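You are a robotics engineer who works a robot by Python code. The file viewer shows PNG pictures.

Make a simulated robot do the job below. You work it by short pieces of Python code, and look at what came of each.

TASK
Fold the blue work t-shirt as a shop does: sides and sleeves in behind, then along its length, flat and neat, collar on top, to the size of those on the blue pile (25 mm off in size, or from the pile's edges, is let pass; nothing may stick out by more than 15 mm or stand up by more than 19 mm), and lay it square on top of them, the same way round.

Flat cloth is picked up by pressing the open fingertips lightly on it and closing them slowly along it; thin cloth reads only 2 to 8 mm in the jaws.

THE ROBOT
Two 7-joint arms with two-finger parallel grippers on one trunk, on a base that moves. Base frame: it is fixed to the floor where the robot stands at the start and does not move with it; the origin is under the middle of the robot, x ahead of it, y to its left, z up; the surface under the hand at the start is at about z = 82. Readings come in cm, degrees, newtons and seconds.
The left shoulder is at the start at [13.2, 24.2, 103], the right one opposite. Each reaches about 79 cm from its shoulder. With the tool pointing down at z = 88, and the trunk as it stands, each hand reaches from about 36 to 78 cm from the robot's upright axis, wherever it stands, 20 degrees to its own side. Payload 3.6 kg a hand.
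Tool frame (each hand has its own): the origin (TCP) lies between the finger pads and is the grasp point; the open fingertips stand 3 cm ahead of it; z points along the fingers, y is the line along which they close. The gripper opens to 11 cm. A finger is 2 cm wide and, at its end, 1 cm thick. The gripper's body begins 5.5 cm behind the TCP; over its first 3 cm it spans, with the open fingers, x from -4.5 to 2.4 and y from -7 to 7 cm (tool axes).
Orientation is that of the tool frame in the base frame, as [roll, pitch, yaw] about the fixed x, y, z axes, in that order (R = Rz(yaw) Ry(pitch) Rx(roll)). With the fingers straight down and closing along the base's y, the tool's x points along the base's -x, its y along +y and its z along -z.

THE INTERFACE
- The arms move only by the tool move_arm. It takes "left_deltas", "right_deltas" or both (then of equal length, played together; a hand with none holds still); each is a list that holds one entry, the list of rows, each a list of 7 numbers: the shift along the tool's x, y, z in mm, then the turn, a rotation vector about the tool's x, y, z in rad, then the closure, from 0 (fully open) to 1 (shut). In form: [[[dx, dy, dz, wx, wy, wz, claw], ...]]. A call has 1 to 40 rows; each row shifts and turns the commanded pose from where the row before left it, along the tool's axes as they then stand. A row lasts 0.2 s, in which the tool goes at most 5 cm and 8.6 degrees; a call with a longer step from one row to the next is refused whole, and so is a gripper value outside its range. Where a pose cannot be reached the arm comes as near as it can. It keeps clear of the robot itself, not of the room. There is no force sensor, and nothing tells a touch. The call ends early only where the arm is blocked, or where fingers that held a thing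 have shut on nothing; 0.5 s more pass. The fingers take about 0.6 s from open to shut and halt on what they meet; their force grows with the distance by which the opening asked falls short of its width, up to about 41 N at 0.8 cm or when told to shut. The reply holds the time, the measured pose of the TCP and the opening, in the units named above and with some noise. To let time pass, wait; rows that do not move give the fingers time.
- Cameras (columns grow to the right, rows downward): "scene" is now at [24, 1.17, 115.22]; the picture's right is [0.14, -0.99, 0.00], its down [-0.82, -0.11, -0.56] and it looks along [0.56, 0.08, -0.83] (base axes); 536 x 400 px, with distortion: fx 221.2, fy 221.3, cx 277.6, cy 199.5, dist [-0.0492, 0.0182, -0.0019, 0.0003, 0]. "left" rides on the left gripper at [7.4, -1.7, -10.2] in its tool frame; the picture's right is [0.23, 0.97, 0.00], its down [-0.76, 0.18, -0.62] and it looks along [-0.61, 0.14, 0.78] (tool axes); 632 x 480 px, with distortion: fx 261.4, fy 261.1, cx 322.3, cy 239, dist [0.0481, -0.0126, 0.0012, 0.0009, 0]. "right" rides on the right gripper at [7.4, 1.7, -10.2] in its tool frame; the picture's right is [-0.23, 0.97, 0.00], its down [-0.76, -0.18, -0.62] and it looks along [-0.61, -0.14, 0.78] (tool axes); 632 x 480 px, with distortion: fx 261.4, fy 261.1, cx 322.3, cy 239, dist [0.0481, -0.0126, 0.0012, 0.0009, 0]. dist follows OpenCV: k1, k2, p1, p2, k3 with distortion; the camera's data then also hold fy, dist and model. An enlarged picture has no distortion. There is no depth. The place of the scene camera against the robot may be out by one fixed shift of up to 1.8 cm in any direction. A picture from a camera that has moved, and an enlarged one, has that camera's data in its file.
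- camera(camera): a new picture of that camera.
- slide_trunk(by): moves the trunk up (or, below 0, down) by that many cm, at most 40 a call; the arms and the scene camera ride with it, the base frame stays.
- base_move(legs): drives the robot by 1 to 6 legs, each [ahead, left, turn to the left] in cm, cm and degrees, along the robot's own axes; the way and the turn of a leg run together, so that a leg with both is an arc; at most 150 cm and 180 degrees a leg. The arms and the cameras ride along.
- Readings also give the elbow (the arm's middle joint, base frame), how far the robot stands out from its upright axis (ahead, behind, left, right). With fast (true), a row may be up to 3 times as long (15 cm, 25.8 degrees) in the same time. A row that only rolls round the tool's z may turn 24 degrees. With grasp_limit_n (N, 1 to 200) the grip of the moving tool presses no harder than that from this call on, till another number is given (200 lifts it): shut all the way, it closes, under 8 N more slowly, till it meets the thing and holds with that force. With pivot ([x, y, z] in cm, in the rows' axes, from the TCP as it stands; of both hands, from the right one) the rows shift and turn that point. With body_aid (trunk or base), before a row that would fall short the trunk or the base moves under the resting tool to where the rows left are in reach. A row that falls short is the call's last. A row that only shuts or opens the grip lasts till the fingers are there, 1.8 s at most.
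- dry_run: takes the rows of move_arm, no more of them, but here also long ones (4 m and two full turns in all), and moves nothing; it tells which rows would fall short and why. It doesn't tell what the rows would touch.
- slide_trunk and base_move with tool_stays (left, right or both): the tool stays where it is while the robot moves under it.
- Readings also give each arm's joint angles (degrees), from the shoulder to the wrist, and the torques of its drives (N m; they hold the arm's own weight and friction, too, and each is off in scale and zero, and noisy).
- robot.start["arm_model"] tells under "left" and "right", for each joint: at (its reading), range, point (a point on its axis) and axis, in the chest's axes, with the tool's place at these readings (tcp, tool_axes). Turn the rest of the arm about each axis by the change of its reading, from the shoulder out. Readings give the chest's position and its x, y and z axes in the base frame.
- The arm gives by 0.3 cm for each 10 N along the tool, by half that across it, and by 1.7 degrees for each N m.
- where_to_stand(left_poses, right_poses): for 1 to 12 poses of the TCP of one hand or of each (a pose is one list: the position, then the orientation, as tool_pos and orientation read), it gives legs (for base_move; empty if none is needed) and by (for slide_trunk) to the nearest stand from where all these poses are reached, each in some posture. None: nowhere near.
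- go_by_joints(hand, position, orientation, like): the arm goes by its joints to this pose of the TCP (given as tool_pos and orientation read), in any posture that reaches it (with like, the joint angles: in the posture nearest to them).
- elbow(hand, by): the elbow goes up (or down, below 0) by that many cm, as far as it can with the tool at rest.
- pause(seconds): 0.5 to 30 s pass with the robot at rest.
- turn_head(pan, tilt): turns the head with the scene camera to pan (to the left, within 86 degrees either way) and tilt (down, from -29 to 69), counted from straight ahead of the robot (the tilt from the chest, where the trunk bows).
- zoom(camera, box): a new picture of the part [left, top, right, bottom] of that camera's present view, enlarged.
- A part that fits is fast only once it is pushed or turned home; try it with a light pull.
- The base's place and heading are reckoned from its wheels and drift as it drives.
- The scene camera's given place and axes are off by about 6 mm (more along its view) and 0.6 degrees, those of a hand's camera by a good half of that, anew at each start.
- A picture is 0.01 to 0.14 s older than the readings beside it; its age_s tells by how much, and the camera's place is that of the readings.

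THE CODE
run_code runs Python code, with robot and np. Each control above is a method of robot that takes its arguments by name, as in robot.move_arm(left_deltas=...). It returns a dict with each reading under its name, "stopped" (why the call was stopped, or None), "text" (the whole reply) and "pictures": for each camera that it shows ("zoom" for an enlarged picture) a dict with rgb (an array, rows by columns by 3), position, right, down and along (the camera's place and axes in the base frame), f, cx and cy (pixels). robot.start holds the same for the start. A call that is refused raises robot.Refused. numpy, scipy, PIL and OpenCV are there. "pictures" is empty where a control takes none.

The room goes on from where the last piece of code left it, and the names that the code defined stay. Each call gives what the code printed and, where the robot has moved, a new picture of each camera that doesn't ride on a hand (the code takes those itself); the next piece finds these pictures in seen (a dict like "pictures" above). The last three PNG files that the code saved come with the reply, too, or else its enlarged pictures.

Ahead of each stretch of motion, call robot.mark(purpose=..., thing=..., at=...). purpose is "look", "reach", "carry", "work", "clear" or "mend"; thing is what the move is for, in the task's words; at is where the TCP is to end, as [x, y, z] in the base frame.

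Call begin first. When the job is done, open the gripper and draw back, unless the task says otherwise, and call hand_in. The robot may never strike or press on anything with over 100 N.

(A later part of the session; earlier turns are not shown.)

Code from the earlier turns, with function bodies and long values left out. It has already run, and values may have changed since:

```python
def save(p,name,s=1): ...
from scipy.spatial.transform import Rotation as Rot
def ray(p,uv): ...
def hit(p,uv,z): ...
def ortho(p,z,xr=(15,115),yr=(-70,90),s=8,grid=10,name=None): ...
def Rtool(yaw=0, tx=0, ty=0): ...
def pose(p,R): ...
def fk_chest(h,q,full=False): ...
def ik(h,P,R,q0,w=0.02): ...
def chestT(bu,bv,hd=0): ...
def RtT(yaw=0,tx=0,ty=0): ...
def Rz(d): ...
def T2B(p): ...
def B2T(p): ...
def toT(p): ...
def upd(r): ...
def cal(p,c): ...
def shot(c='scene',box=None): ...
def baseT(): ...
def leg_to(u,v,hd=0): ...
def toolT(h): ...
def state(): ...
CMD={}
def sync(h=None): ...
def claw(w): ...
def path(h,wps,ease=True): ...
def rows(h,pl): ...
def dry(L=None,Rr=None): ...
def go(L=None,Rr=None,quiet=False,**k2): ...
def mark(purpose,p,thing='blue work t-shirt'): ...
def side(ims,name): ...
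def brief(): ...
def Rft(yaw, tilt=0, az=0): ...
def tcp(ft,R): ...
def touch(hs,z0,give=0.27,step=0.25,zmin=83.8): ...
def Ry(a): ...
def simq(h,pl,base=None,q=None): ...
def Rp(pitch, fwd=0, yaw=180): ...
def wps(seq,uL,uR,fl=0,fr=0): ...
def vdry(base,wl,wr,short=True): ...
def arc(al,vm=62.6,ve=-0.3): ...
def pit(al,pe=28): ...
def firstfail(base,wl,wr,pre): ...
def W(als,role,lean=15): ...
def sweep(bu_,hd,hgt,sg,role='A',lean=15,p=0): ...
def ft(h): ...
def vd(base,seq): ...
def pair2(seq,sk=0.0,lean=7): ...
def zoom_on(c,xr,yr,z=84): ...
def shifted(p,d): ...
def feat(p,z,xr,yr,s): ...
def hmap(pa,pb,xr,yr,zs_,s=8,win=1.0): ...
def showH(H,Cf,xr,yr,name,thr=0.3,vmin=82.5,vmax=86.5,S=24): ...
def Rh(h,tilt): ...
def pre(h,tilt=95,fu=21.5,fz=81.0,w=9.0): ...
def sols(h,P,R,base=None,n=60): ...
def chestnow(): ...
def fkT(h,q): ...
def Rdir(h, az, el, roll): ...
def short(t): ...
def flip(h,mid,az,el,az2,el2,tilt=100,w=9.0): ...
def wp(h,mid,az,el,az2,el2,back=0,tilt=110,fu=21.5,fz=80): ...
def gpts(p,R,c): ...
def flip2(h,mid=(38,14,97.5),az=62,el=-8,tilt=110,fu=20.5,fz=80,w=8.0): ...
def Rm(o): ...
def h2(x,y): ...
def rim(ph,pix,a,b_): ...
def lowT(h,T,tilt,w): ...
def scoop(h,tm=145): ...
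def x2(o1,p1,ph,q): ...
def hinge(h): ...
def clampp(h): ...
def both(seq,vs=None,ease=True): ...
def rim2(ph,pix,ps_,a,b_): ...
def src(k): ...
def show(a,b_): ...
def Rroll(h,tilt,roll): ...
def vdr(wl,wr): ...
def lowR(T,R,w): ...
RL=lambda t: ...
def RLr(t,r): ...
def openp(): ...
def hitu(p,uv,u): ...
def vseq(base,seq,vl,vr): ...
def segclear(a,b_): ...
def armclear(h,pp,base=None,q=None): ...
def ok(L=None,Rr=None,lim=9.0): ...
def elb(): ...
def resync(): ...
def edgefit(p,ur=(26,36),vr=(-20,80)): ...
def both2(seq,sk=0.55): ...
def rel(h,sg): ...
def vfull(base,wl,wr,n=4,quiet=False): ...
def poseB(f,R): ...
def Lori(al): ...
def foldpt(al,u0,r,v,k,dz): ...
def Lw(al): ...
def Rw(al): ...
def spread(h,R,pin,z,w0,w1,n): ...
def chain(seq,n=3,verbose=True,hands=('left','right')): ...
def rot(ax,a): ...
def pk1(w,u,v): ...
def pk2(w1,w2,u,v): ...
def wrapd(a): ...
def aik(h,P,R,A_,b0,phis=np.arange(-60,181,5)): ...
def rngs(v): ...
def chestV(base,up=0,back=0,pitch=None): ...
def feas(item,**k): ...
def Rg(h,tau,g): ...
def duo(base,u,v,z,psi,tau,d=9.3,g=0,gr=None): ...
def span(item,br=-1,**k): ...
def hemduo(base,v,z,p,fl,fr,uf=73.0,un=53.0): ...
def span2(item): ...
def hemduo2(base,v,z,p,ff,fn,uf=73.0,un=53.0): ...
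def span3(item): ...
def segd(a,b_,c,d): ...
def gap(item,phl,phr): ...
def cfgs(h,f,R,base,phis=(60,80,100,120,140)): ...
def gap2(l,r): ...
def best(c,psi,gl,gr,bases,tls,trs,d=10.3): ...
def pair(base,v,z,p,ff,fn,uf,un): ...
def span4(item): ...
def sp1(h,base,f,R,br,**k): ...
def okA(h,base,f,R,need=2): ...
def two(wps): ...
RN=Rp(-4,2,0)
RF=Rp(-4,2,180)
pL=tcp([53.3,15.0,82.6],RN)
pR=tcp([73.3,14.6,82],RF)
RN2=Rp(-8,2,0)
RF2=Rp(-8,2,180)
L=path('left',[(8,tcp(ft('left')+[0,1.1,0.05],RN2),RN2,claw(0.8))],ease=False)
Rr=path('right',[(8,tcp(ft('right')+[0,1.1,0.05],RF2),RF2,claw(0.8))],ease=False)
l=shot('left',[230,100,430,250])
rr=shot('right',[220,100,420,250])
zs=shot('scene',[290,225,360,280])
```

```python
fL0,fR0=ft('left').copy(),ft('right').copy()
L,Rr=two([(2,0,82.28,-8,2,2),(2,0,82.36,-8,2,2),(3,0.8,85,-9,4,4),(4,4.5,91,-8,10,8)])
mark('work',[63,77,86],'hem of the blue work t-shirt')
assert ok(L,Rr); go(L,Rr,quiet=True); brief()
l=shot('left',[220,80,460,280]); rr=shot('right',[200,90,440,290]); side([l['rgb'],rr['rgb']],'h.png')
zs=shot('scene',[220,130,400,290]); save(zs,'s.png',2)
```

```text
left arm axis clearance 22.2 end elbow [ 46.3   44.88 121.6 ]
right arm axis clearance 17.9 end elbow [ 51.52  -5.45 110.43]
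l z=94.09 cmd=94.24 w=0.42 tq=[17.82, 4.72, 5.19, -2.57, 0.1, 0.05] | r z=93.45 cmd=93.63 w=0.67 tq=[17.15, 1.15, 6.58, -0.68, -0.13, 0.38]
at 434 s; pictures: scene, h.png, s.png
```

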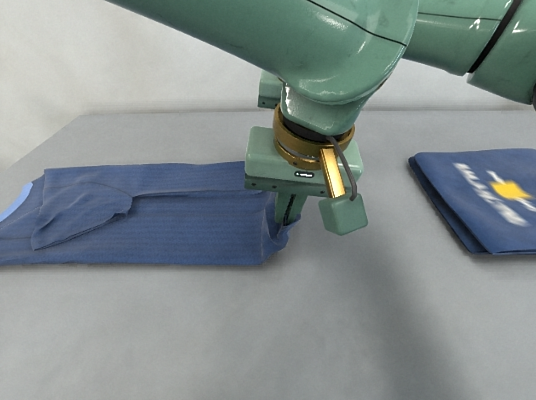

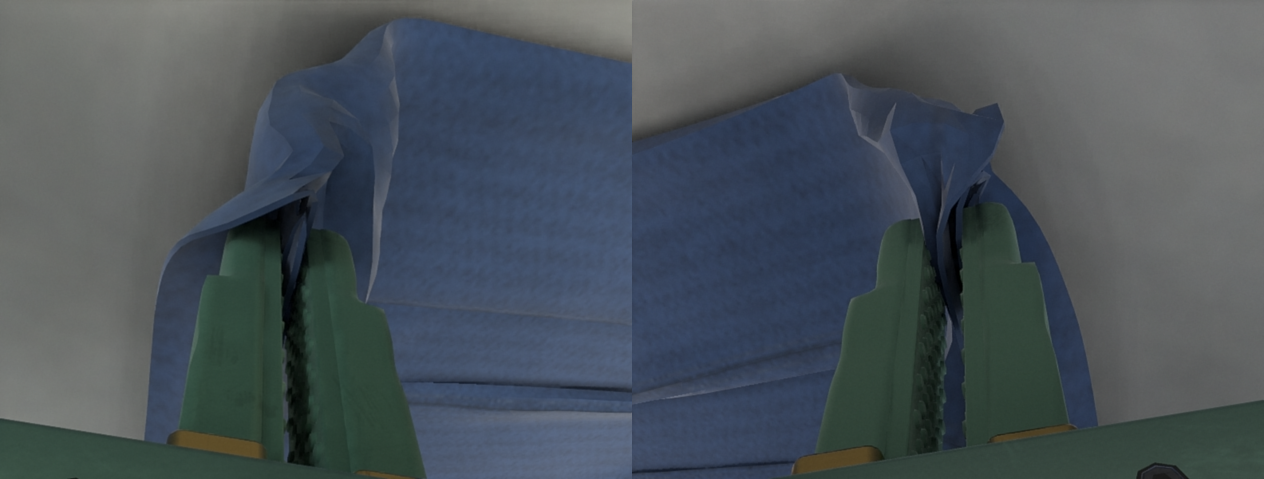

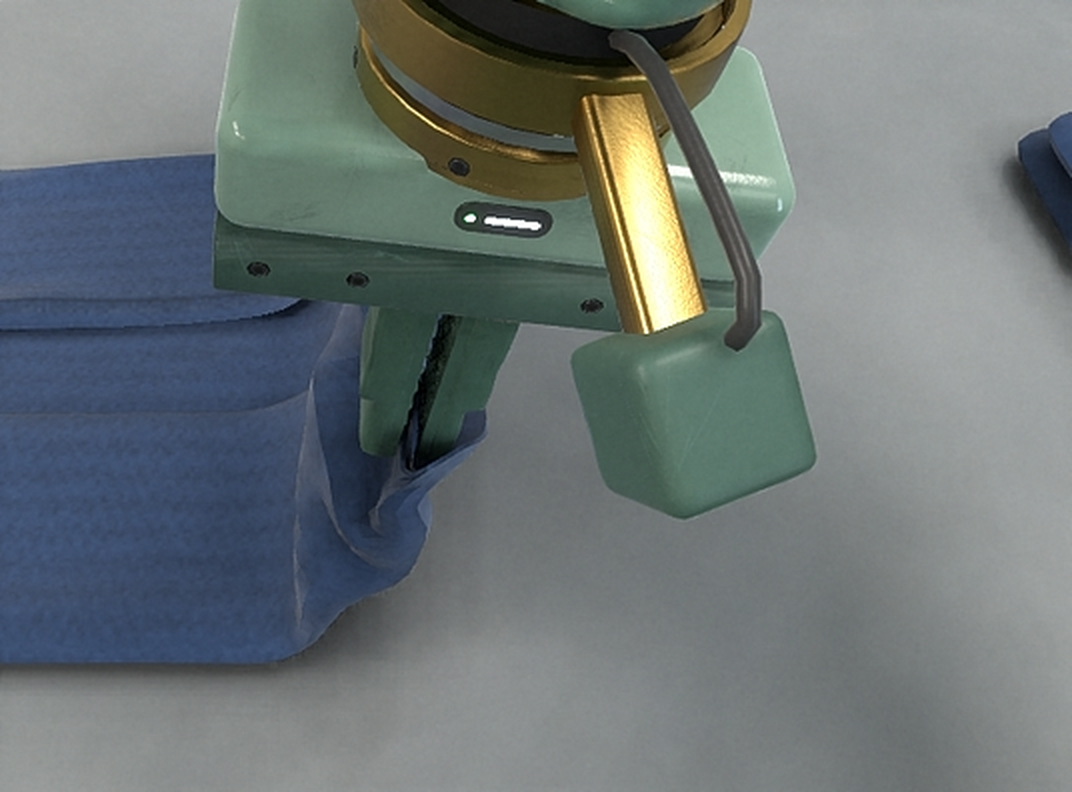

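```python
l2=shot('left',[250,100,390,220]); rr2=shot('right',[260,100,400,220]); side([l2['rgb'],rr2['rgb']],'h2.png')
l=shot('left'); rr=shot('right'); side([l['rgb'],rr['rgb']],'h.png')
zs=shot('scene',[250,190,320,270]); save(zs,'s.png',1)
```

```text
at 434 s; pictures: h2.png, h.png, s.png
```

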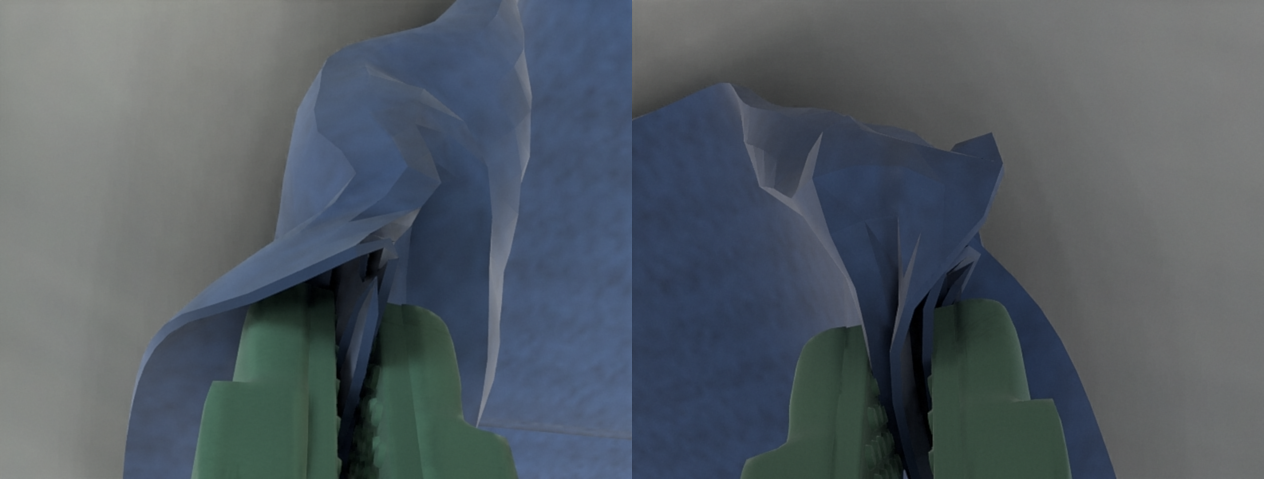

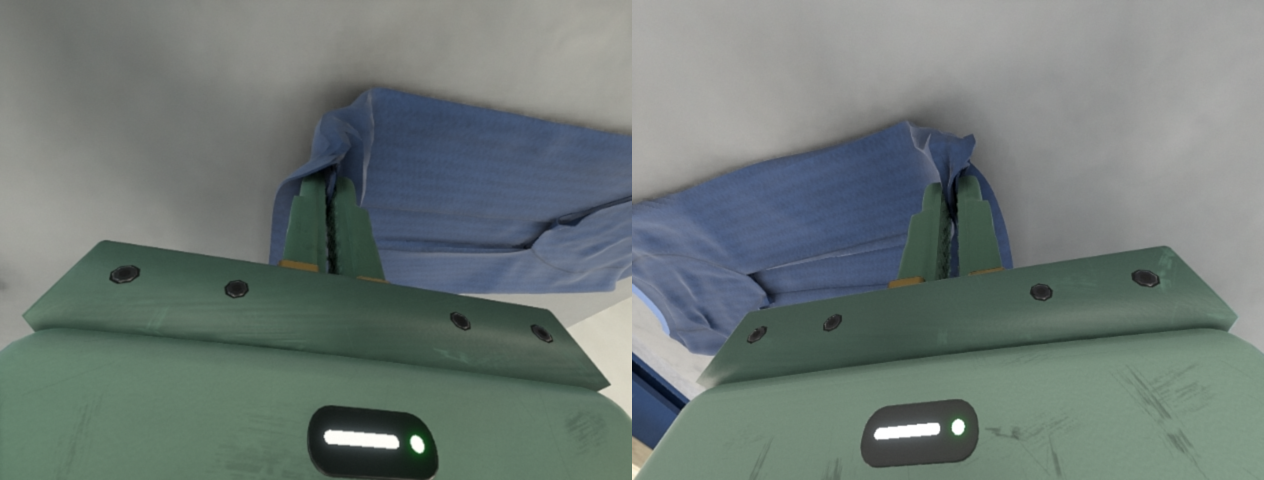

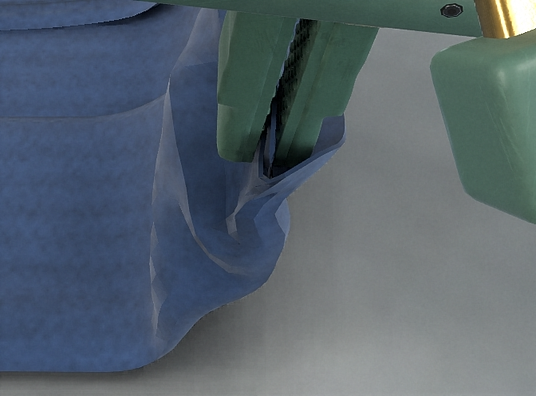

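```python
L,Rr=two([(5,10.5,98.5,-6,19,16,-0.3,-0.3),(5,15.5,104.5,-4,26,22,-0.6,-0.6)])
print(fL0,fR0,ok(L,Rr))
def it(base,v,z,p,ff,fn,du=-1.9): return (base,([53.3+du,v,z],Rp(p,fn,0)),([73.3+du,v,z],Rp(p,ff,180)))
b1=(8.3,21.6,0)
for b2 in ((8,58,20),(6,58,20),(8,54,25),(8,64,12)):
    mids=[(8.3+(b2[0]-8.3)*a,45+(b2[1]-45)*a,b2[2]*a) for a in (0,0.33,0.66,1)]
    seq=[it(b1,31.5,104.5,-4,26,22,-0.6)]+[it(m,55,104.5,-4,26,22,-0.6) for m in mids]+[it(b2,62,97.5,10,24,18),it(b2,68,89.5,25,20,12),it(b2,72,83.7,35,15,6),it(b2,79,83.5,35,15,6)]
    print(b2,chain(seq))
    for p_,f_ in ((35,10),(35,5),(25,5),(45,15),(45,10)): print('   ',p_,f_,chain(seq[:-2]+[it(b2,72,83.7,p_,f_,5),it(b2,78,83.5,p_,f_,5)]))
```

```text
left arm axis clearance 23.2 end elbow [ 37.63  58.25 126.74]
right arm axis clearance 22.8 end elbow [ 48.03   6.   117.22]
[53.3  16.1  82.21] [73.3  15.7  81.51] True
(8, 58, 20) right hand would fall short: row 9 (row 9: joint 2 at its end (1 is at the shoulder); short by 4.3 cm and 0.0 degrees)
    35 10 right hand would fall short: row 9 (row 9: joint 2 at its end (1 is at the shoulder); short by 4.8 cm and 0.0 degrees)
    35 5 right hand would fall short: row 8.. (row 8: the arm is stretched; short by 0.5 cm and 1.0 degrees)
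    25 5 right hand would fall short: row 9 (row 9: the arm is stretched; short by 3.4 cm and 0.0 degrees)
    45 15 right hand would fall short: row 9 (row 9: joint 2 at its end (1 is at the shoulder); short by 6.1 cm and 0.0 degrees)
    45 10 right hand would fall short: row 8.. (row 8: joint 2 at its end (1 is at the shoulder); short by 1.0 cm and 3.0 degrees)
(6, 58, 20) right hand would fall short: row 9 (row 9: joint 2 at its end (1 is at the shoulder); short by 5.7 cm and 0.0 degrees)
    35 10 right hand would fall short: row 8.. (row 8: the arm is stretched; short by 0.4 cm and 1.0 degrees)
    35 5 right hand would fall short: row 8.. (row 8: the arm is stretched; short by 1.6 cm and 4.0 degrees)
    25 5 right hand would fall short: row 9 (row 9: the arm is stretched; short by 5.2 cm and 0.0 degrees)
    45 15 right hand would fall short: row 8.. (row 8: joint 2 at its end (1 is at the shoulder); short by 1.1 cm and 3.0 degrees)
    45 10 right hand would fall short: row 8.. (row 8: joint 2 at its end (1 is at the shoulder); short by 2.1 cm and 6.0 degrees)
(8, 54, 25) right hand would fall short: row 9 (row 9: joint 2 at its end (1 is at the shoulder); short by 5.0 cm and 0.0 degrees)
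    35 10 right hand would fall short: row 9 (row 9: joint 2 at its end (1 is at the shoulder); short by 5.7 cm and 0.0 degrees)
    35 5 right hand would fall short: row 8.. (row 8: the arm is stretched; short by 0.9 cm and 2.0 degrees)
    25 5 right hand would fall short: row 9 (row 9: the arm is stretched; short by 4.1 cm and 0.0 degrees)
    45 15 right hand would fall short: row 8.. (row 8: joint 2 at its end (1 is at the shoulder); short by 0.7 cm and 2.0 degrees)
    45 10 right hand would fall short: row 8.. (row 8: joint 2 at its end (1 is at the shoulder); short by 1.6 cm and 4.0 degrees)
(8, 64, 12) right hand would fall short: row 9 (row 9: joint 2 at its end (1 is at the shoulder); short by 3.6 cm and 0.0 degrees)
    35 10 right hand would fall short: row 9 (row 9: joint 2 at its end (1 is at the shoulder); short by 4.2 cm and 0.0 degrees)
    35 5 right hand would fall short: row 9 (row 9: joint 2 at its end (1 is at the shoulder); short by 6.1 cm and 0.0 degrees)
    25 5 right hand would fall short: row 9 (row 9: joint 2 at its end (1 is at the shoulder); short by 2.7 cm and 0.0 degrees)
    45 15 right hand would fall short: row 9 (row 9: joint 2 at its end (1 is at the shoulder); short by 5.8 cm and 0.0 degrees)
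    45 10 right hand would fall short: row 8.. (row 8: joint 2 at its end (1 is at the shoulder); short by 0.9 cm and 2.0 degrees)
at 434 s; pictures: scene
```

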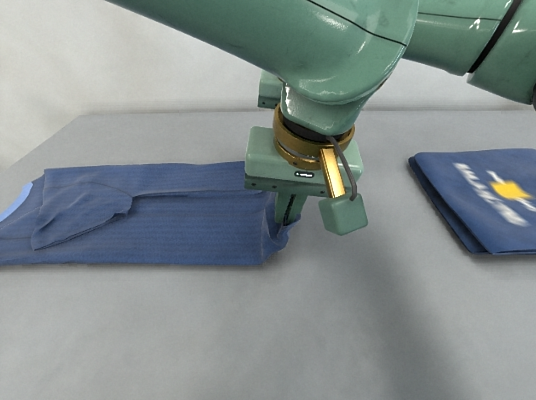

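```python
mark('work',[62,55,107],'hem half of the blue work t-shirt')
go(L,Rr,quiet=True); brief(); elb()
s1=shot(); l=shot('left'); rr=shot('right')
r=upd(robot.base_move(legs=[leg_to(8.2,44.5,0)])); resync(); print(r['stopped'],baseT(),ft('left'),ft('right')); brief()
s2=shot(); l2=shot('left'); rr2=shot('right')
side([s1['rgb'],s2['rgb']],'s.png'); side([l2['rgb'],rr2['rgb']],'h.png')
```

```text
l z=107.39 cmd=107.57 w=0.42 tq=[14.7, 0.9, 4.71, -3.21, -0.07, 0.07] | r z=106.72 cmd=106.89 w=0.67 tq=[16.15, 5.27, 4.29, -1.92, -0.52, 0.19]
elbows [ 40.38  58.93 124.21] [ 47.93   5.94 117.3 ] [156.1, 29.6, -95.0, 118.9, 148.6, -109.6, 120.9] [136.6, -9.9, -94.1, 51.5, 127.9, -102.3, -85.0]
None (np.float64(8.07670615312306), np.float64(44.944162220650014), np.float64(0.1000000000000032)) [ 52.67  54.74 104.56] [ 72.75  54.18 104.04]
l z=107.34 cmd=107.34 w=0.42 tq=[14.48, 0.27, 4.52, -3.18, -0.05, 0.01] | r z=106.72 cmd=106.72 w=0.67 tq=[14.77, 4.84, 4.19, -2.29, -0.48, 0.22]
at 440 s; pictures: scene, s.png, h.png
```

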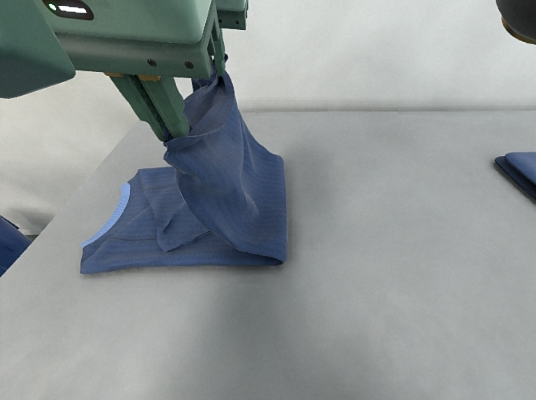

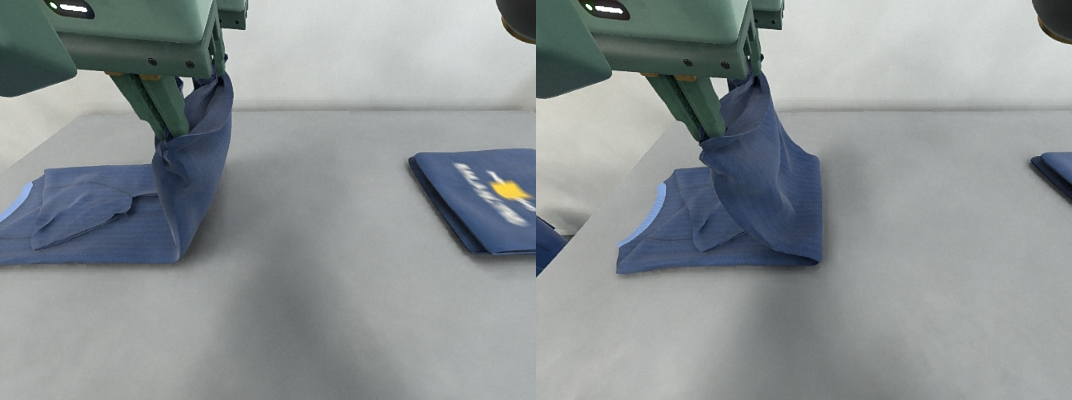

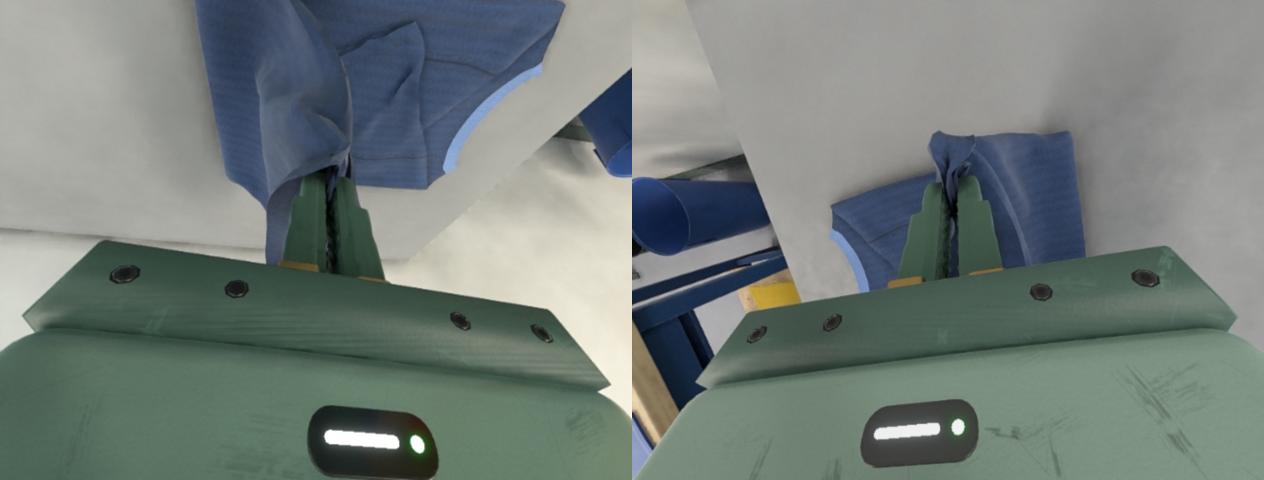

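```python
zs=shot('scene',[130,60,310,280]); save(zs,'z.png',2)
mark('look',CMD['left'][0],'table edge')
upd(robot.turn_head(pan=0,tilt=69))
s=shot(); save(s,'s.png',2); ortho(s,82,xr=(-10,80),yr=(0,100),s=9,grid=5,name='o0.png'); print(s['position'],s['along'])
```

```text
[ 29.44  44.73 112.09] [ 0.36 -0.   -0.93]
at 442 s; pictures: scene, z.png, s.png, o0.png
```

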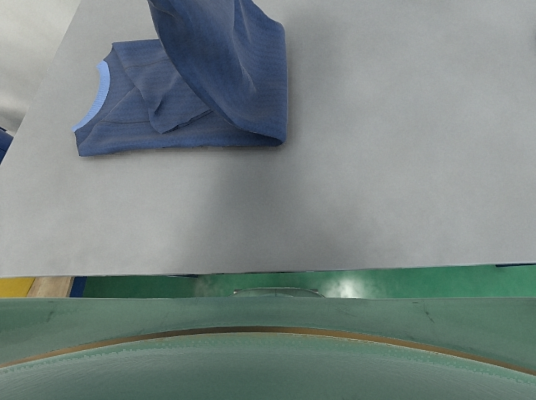

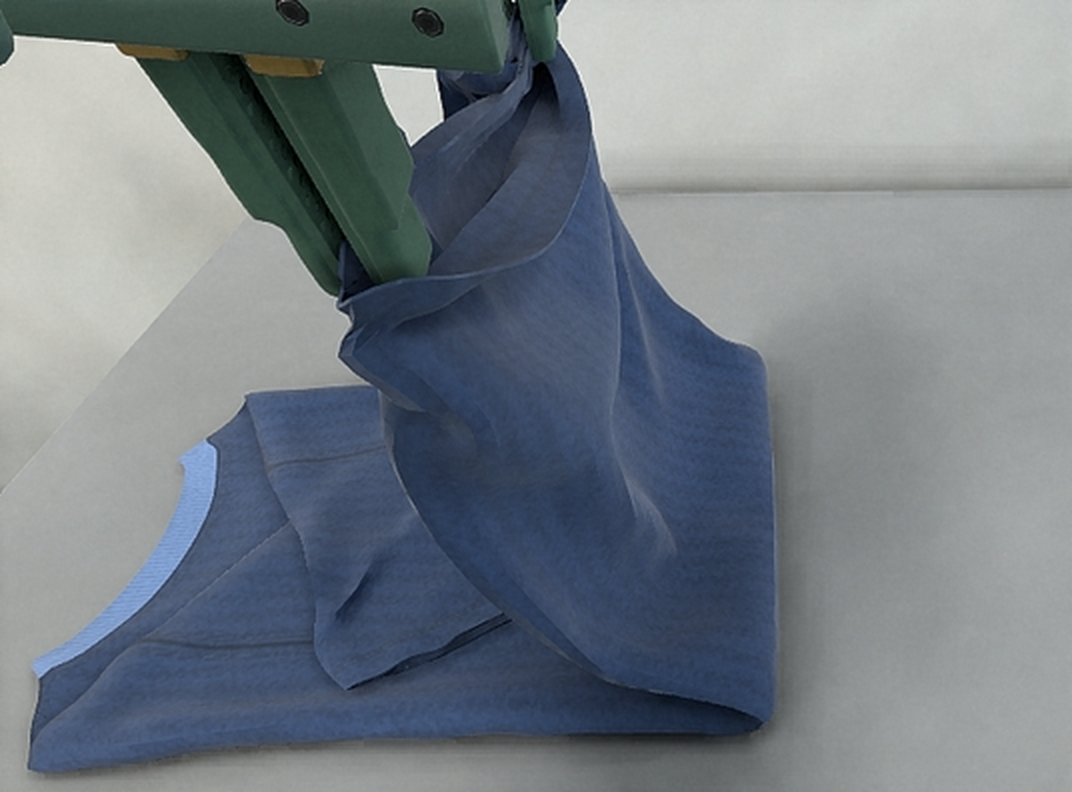

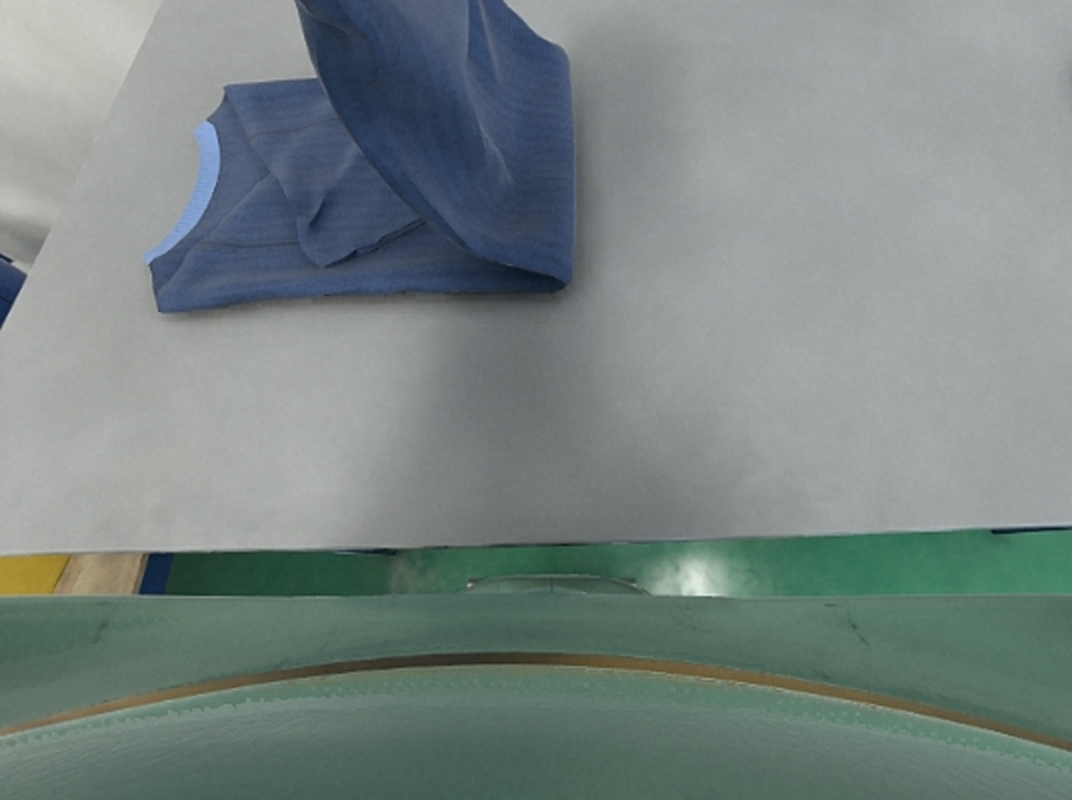

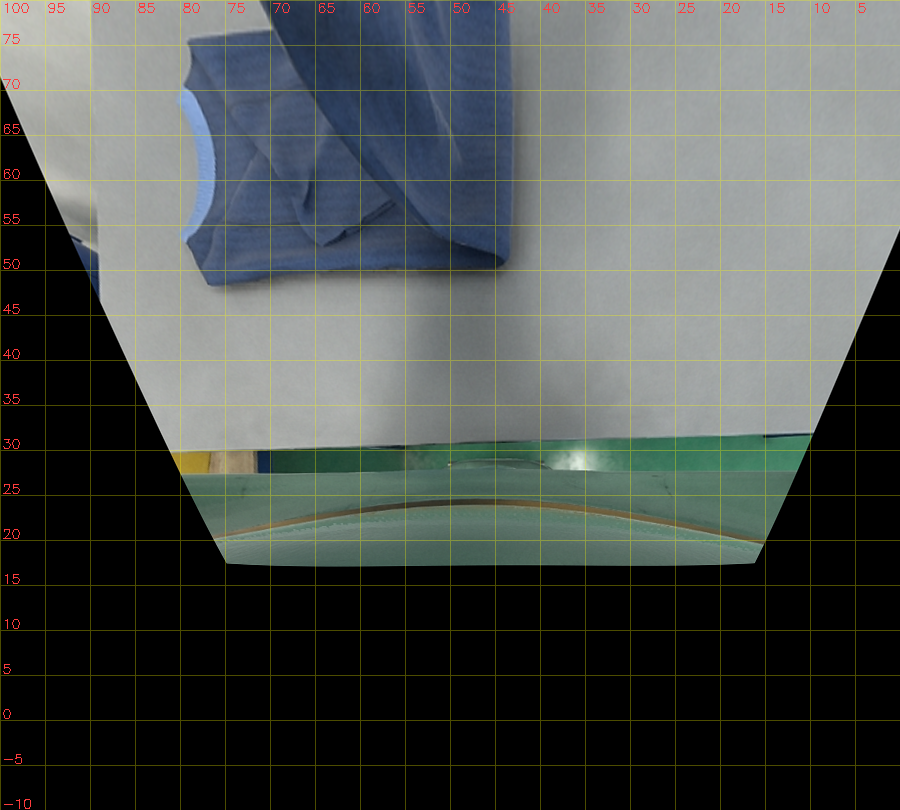

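```python
b1=(8.08,44.94,0.1)
for b2 in ((8,64,20),(8,66,18),(7,66,22)):
    mids=[(b1[0]+(b2[0]-b1[0])*a,b1[1]+(b2[1]-b1[1])*a,b2[2]*a) for a in (0.33,0.66,1)]
    seq=[it(m,54.5,104.3,-4,26,22,-0.6) for m in mids]+[it(b2,62,97.5,10,22,16),it(b2,68,89.5,25,16,10),it(b2,72.3,83.7,35,8,4),it(b2,79,83.5,30,8,4),it(b2,77,82.5,5,3,2)]
    print(b2,chain(seq), span4(it(b2,54.5,104.3,-4,26,22,-0.6)))
```

```text
(8, 64, 20) left hand would fall short: row 3 (row 3: joint 2 at its end (1 is at the shoulder); short by 3.2 cm and 2.0 degrees)       -/70~130 
(8, 66, 18) left hand would fall short: row 3 (row 3: joint 2 at its end (1 is at the shoulder); short by 4.0 cm and 2.0 degrees)       -/60~130 
(7, 66, 22) left hand would fall short: row 3.. (row 3: joint 2 at its end (1 is at the shoulder); short by 7.1 cm and 4.0 degrees)       -/60~130
at 442 s; pictures: scene
```

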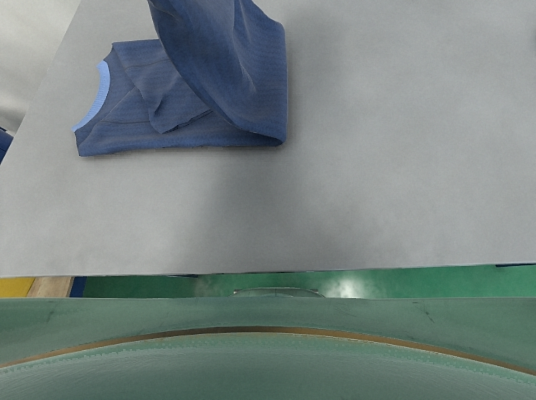

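```python
def it2(base,v,z,pl,pr,ff,fn,du=-1.9): return (base,([53.3+du,v+0.3,z+0.25],Rp(pl,fn,0)),([73.3+du,v-0.3,z-0.25],Rp(pr,ff,180)))
b2=(8,64,20); mids=[(b1[0]+(b2[0]-b1[0])*a,b1[1]+(b2[1]-b1[1])*a,b2[2]*a) for a in (0,0.33,0.66,1)]
seq=[it2(m,57.5,102.5,10,-6,25,20,-0.9) for m in mids]+[it(b2,62,97.5,14,22,16),it(b2,68,89.5,25,16,10),it(b2,72.3,83.7,35,8,4),it(b2,79,83.5,30,8,4),it(b2,77,82.5,5,3,2)]
t=chain(seq); print(t)
def toarms(items):
    Lw=[(n,tcp(*x[1]),x[1][1],None) for n,x in items]; Rw=[(n,tcp(*x[2]),x[2][1],None) for n,x in items]
    return path('left',Lw),path('right',Rw)
L,Rr=toarms([(4,seq[0])])
if ok(L,Rr) and 'short' not in t:
    mark('work',[61,72,86],'hem half of the blue work t-shirt')
    go(L,Rr,quiet=True)
    r=upd(robot.base_move(legs=[leg_to(*b2)],tool_stays='both')); resync(); print(r['stopped'],baseT(),ft('left'),ft('right')); brief(); elb()
    upd(robot.turn_head(pan=-20,tilt=50))
    s=shot(); save(s,'s.png',2); l=shot('left'); rr=shot('right'); side([l['rgb'],rr['rgb']],'h.png')
    side([ortho(p,82.4,xr=(42,82),yr=(38,86),s=10,grid=2) for p in (s,l,rr)],'o0.png')
```

```text
every row is in reach
left arm axis clearance 23.2 end elbow [ 39.32  89.41 118.46]
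right arm axis clearance 23.1 end elbow [ 47.82  31.3  115.97]
None (np.float64(7.9659765588736136), np.float64(64.25953016839973), np.float64(20.200000000000003)) [ 52.46  58.22 102.75] [ 72.49  57.66 102.22]
l z=105.52 cmd=105.52 w=0.42 tq=[14.44, 9.64, 5.69, -2.4, 0.01, 0.29] | r z=104.93 cmd=104.93 w=0.67 tq=[11.55, -3.09, 6.46, -2.36, -0.49, 0.1]
elbows [ 37.31  89.83 121.29] [ 52.43  29.57 115.08] [145.7, -14.0, -83.7, 83.9, 135.4, -92.3, 111.4] [146.2, 54.4, -102.6, 106.9, 128.2, -106.8, -73.9]
at 449 s; pictures: scene, s.png, h.png, o0.png
```

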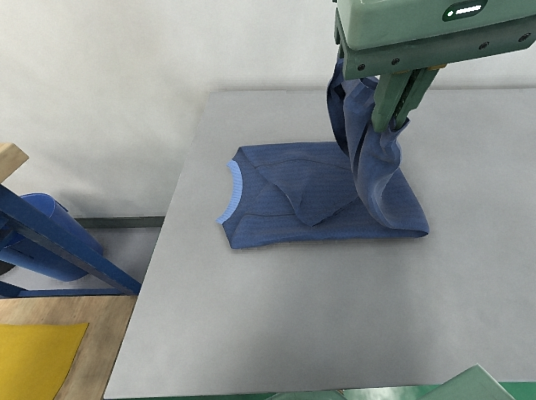

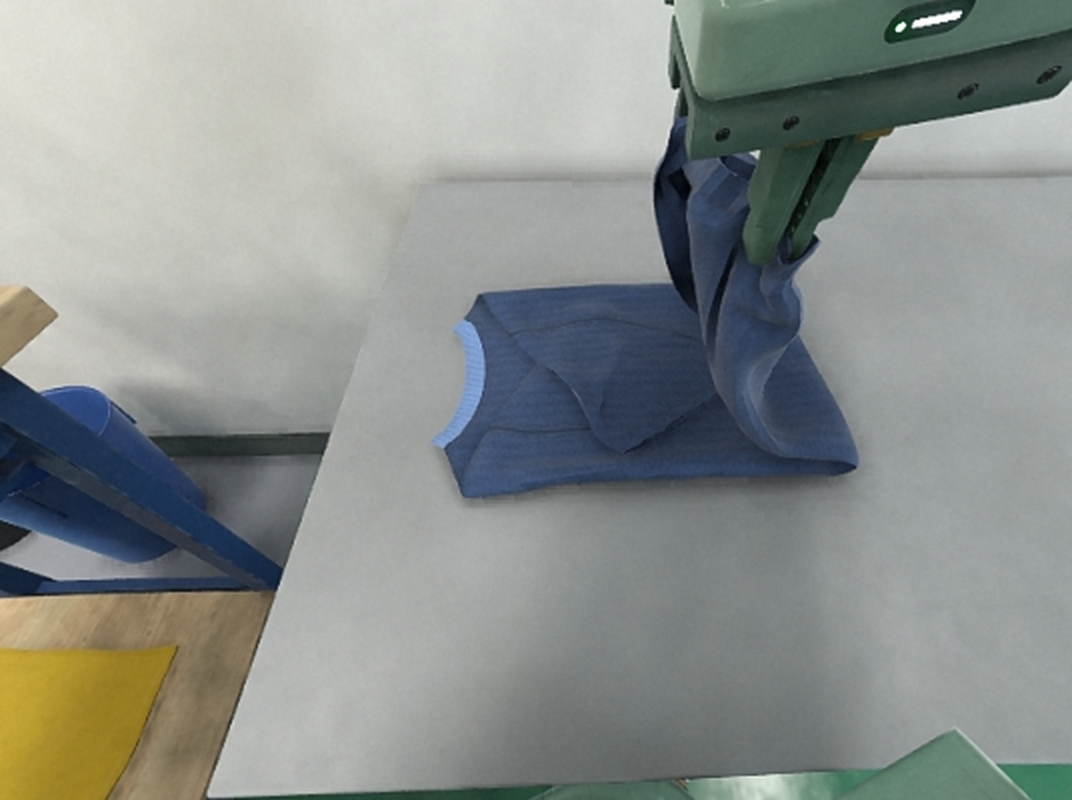

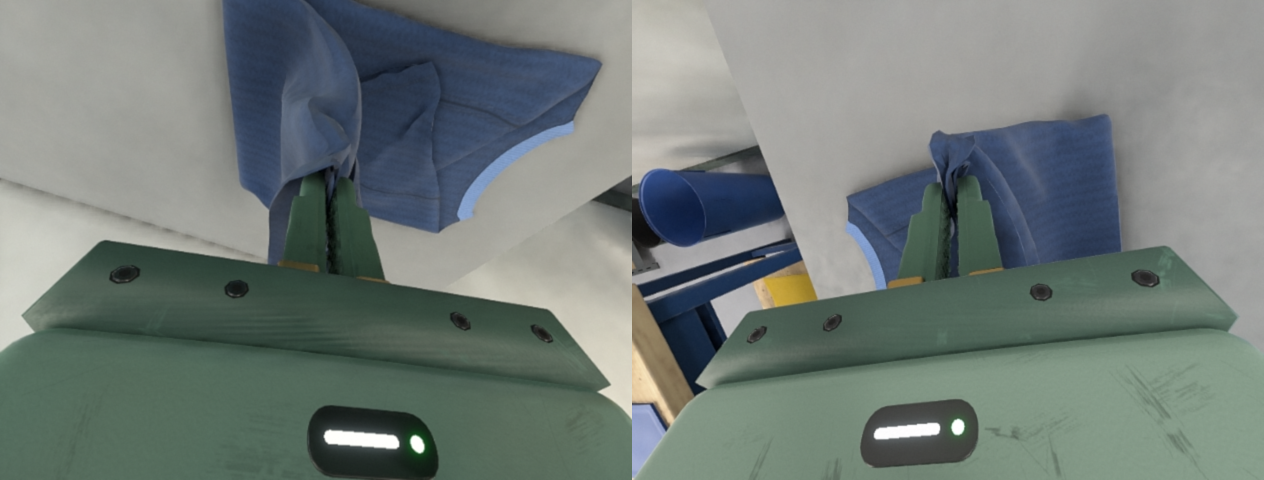

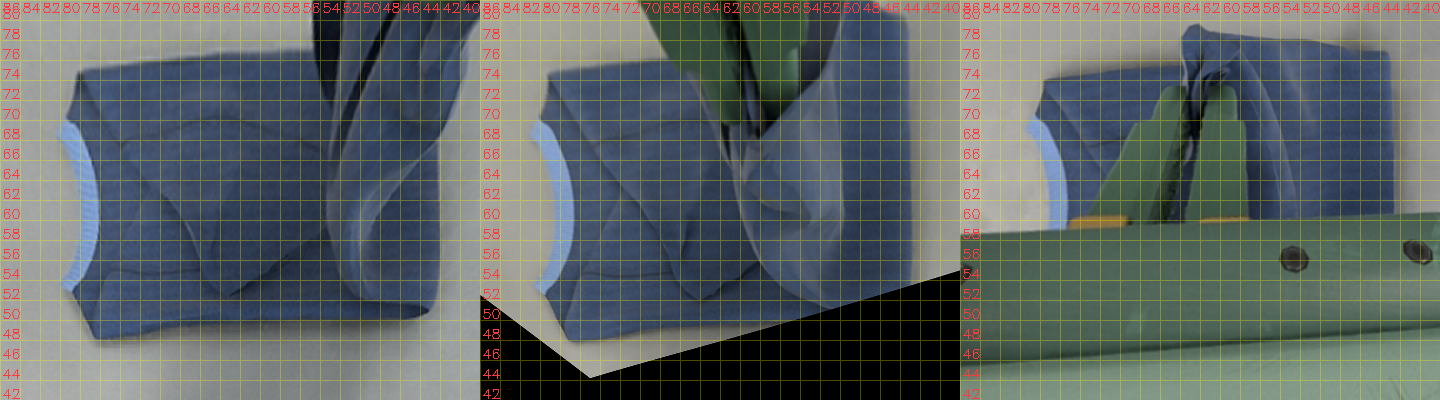

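```python
b2=baseT()
L,Rr=toarms([(6,it2(b2,64,102,12,8,23,18,-1.5)),(6,it2(b2,68.5,93,22,20,16,11,-1.9)),(4,it2(b2,71,87.5,30,30,11,6,-2.0))])
if ok(L,Rr):
    go(L,Rr,quiet=True); brief(); elb()
    s=shot(); zs=shot('scene',[190,110,450,290]); save(zs,'s.png',2); l=shot('left'); rr=shot('right'); side([l['rgb'],rr['rgb']],'h.png')
    side([ortho(p,82.6,xr=(42,82),yr=(38,86),s=10,grid=2) for p in (s,l,rr)],'o0.png')
```

```text
left arm axis clearance 24.4 end elbow [ 37.94 108.91 104.8 ]
right arm axis clearance 21.1 end elbow [ 56.96  55.32 113.  ]
l z=90.35 cmd=90.33 w=0.42 tq=[18.51, -0.32, 6.69, 0.27, 0.14, 0.68] | r z=89.86 cmd=89.80 w=0.67 tq=[16.43, 2.0, 4.62, -2.65, -0.34, -0.2]
elbows [ 37.88 108.95 105.3 ] [ 57.06  55.21 112.92] [112.1, 19.1, -87.0, 112.3, 118.4, -73.4, 94.6] [129.1, 7.0, -119.5, 71.0, 143.7, -123.5, -64.1]
at 453 s; pictures: scene, s.png, h.png, o0.png
```

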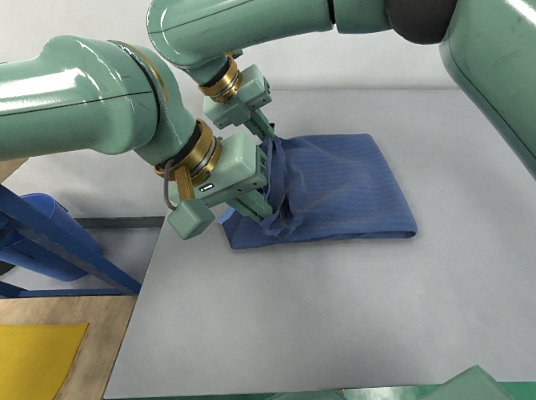

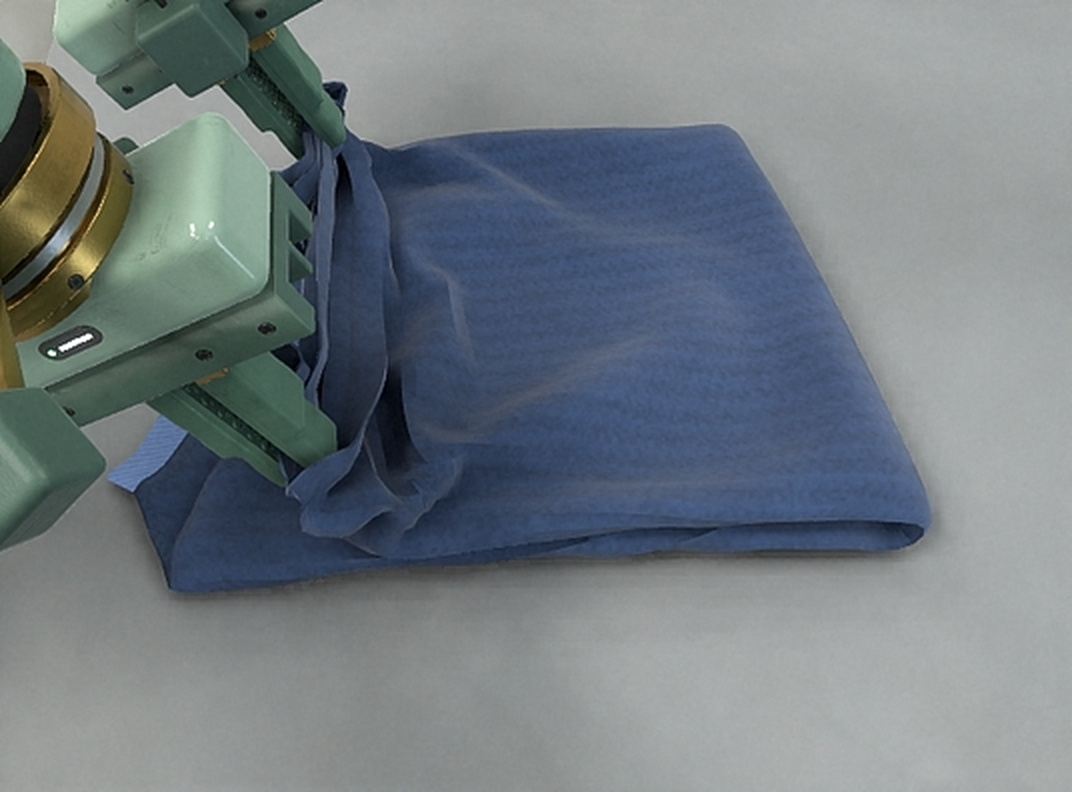

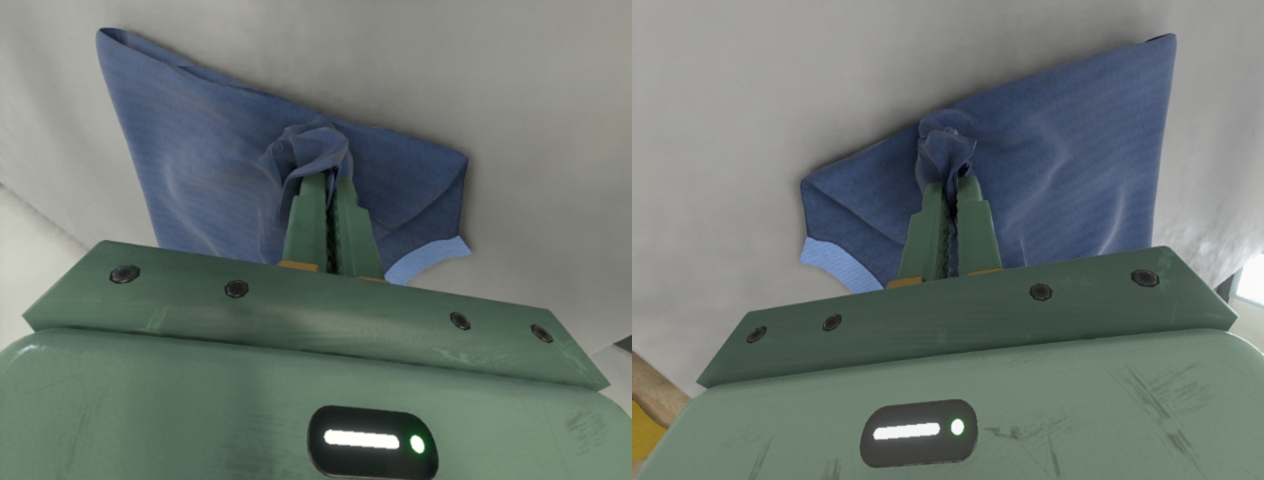

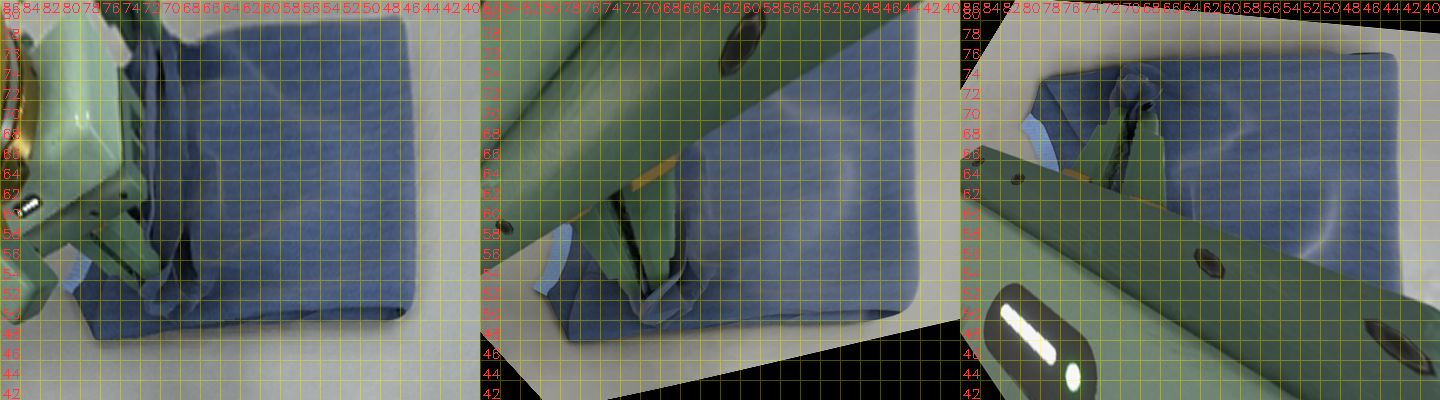

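```python
rb=ray(s,np.array([28.,157.])); print(s['position'],[hit(s,np.array([28.,157.]),z) for z in (75,85,95)])
r=upd(robot.elbow(hand='left',by=12)); print(r['stopped']); elb()
L,Rr=toarms([(5,it2(b2,73.7,84.3,36,36,8,4,-2.1))])
if ok(L,Rr):
    go(L,Rr,quiet=True); brief(); elb()
    s=shot(); zs=shot('scene',[190,110,450,290]); save(zs,'s.png',2); l=shot('left'); rr=shot('right'); side([l['rgb'],rr['rgb']],'h.png')
    side([ortho(p,83.2,xr=(42,82),yr=(38,86),s=10,grid=2) for p in (s,l,rr)],'o0.png')
```

```text
[ 31.44  69.11 114.75] [array([ 79.91, 140.59,  75.  ]), array([ 67.72, 122.61,  85.  ]), array([ 55.53, 104.63,  95.  ])]
None
elbows [ 35.84 105.81 117.3 ] [ 57.06  55.21 112.79] [137.8, 14.4, -114.1, 112.2, 134.0, -42.4, 72.2] [128.9, 7.0, -119.4, 71.1, 143.4, -123.3, -64.1]
left arm axis clearance 20.3 end elbow [ 35.4  109.92 112.51]
right arm axis clearance 19.7 end elbow [ 55.58  61.09 108.69]
l z=87.03 cmd=86.97 w=0.42 tq=[18.64, 0.45, 6.3, -0.94, 0.27, 0.53] | r z=86.52 cmd=86.45 w=0.67 tq=[17.75, 1.44, 3.47, -2.45, -0.4, -0.24]
elbows [ 35.29 110.12 112.39] [ 55.87  60.68 108.5 ] [128.9, 22.4, -114.0, 113.5, 131.9, -41.0, 63.7] [121.3, -3.4, -120.8, 53.9, 148.1, -131.8, -64.6]
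at 456 s; pictures: scene, s.png, h.png, o0.png
```

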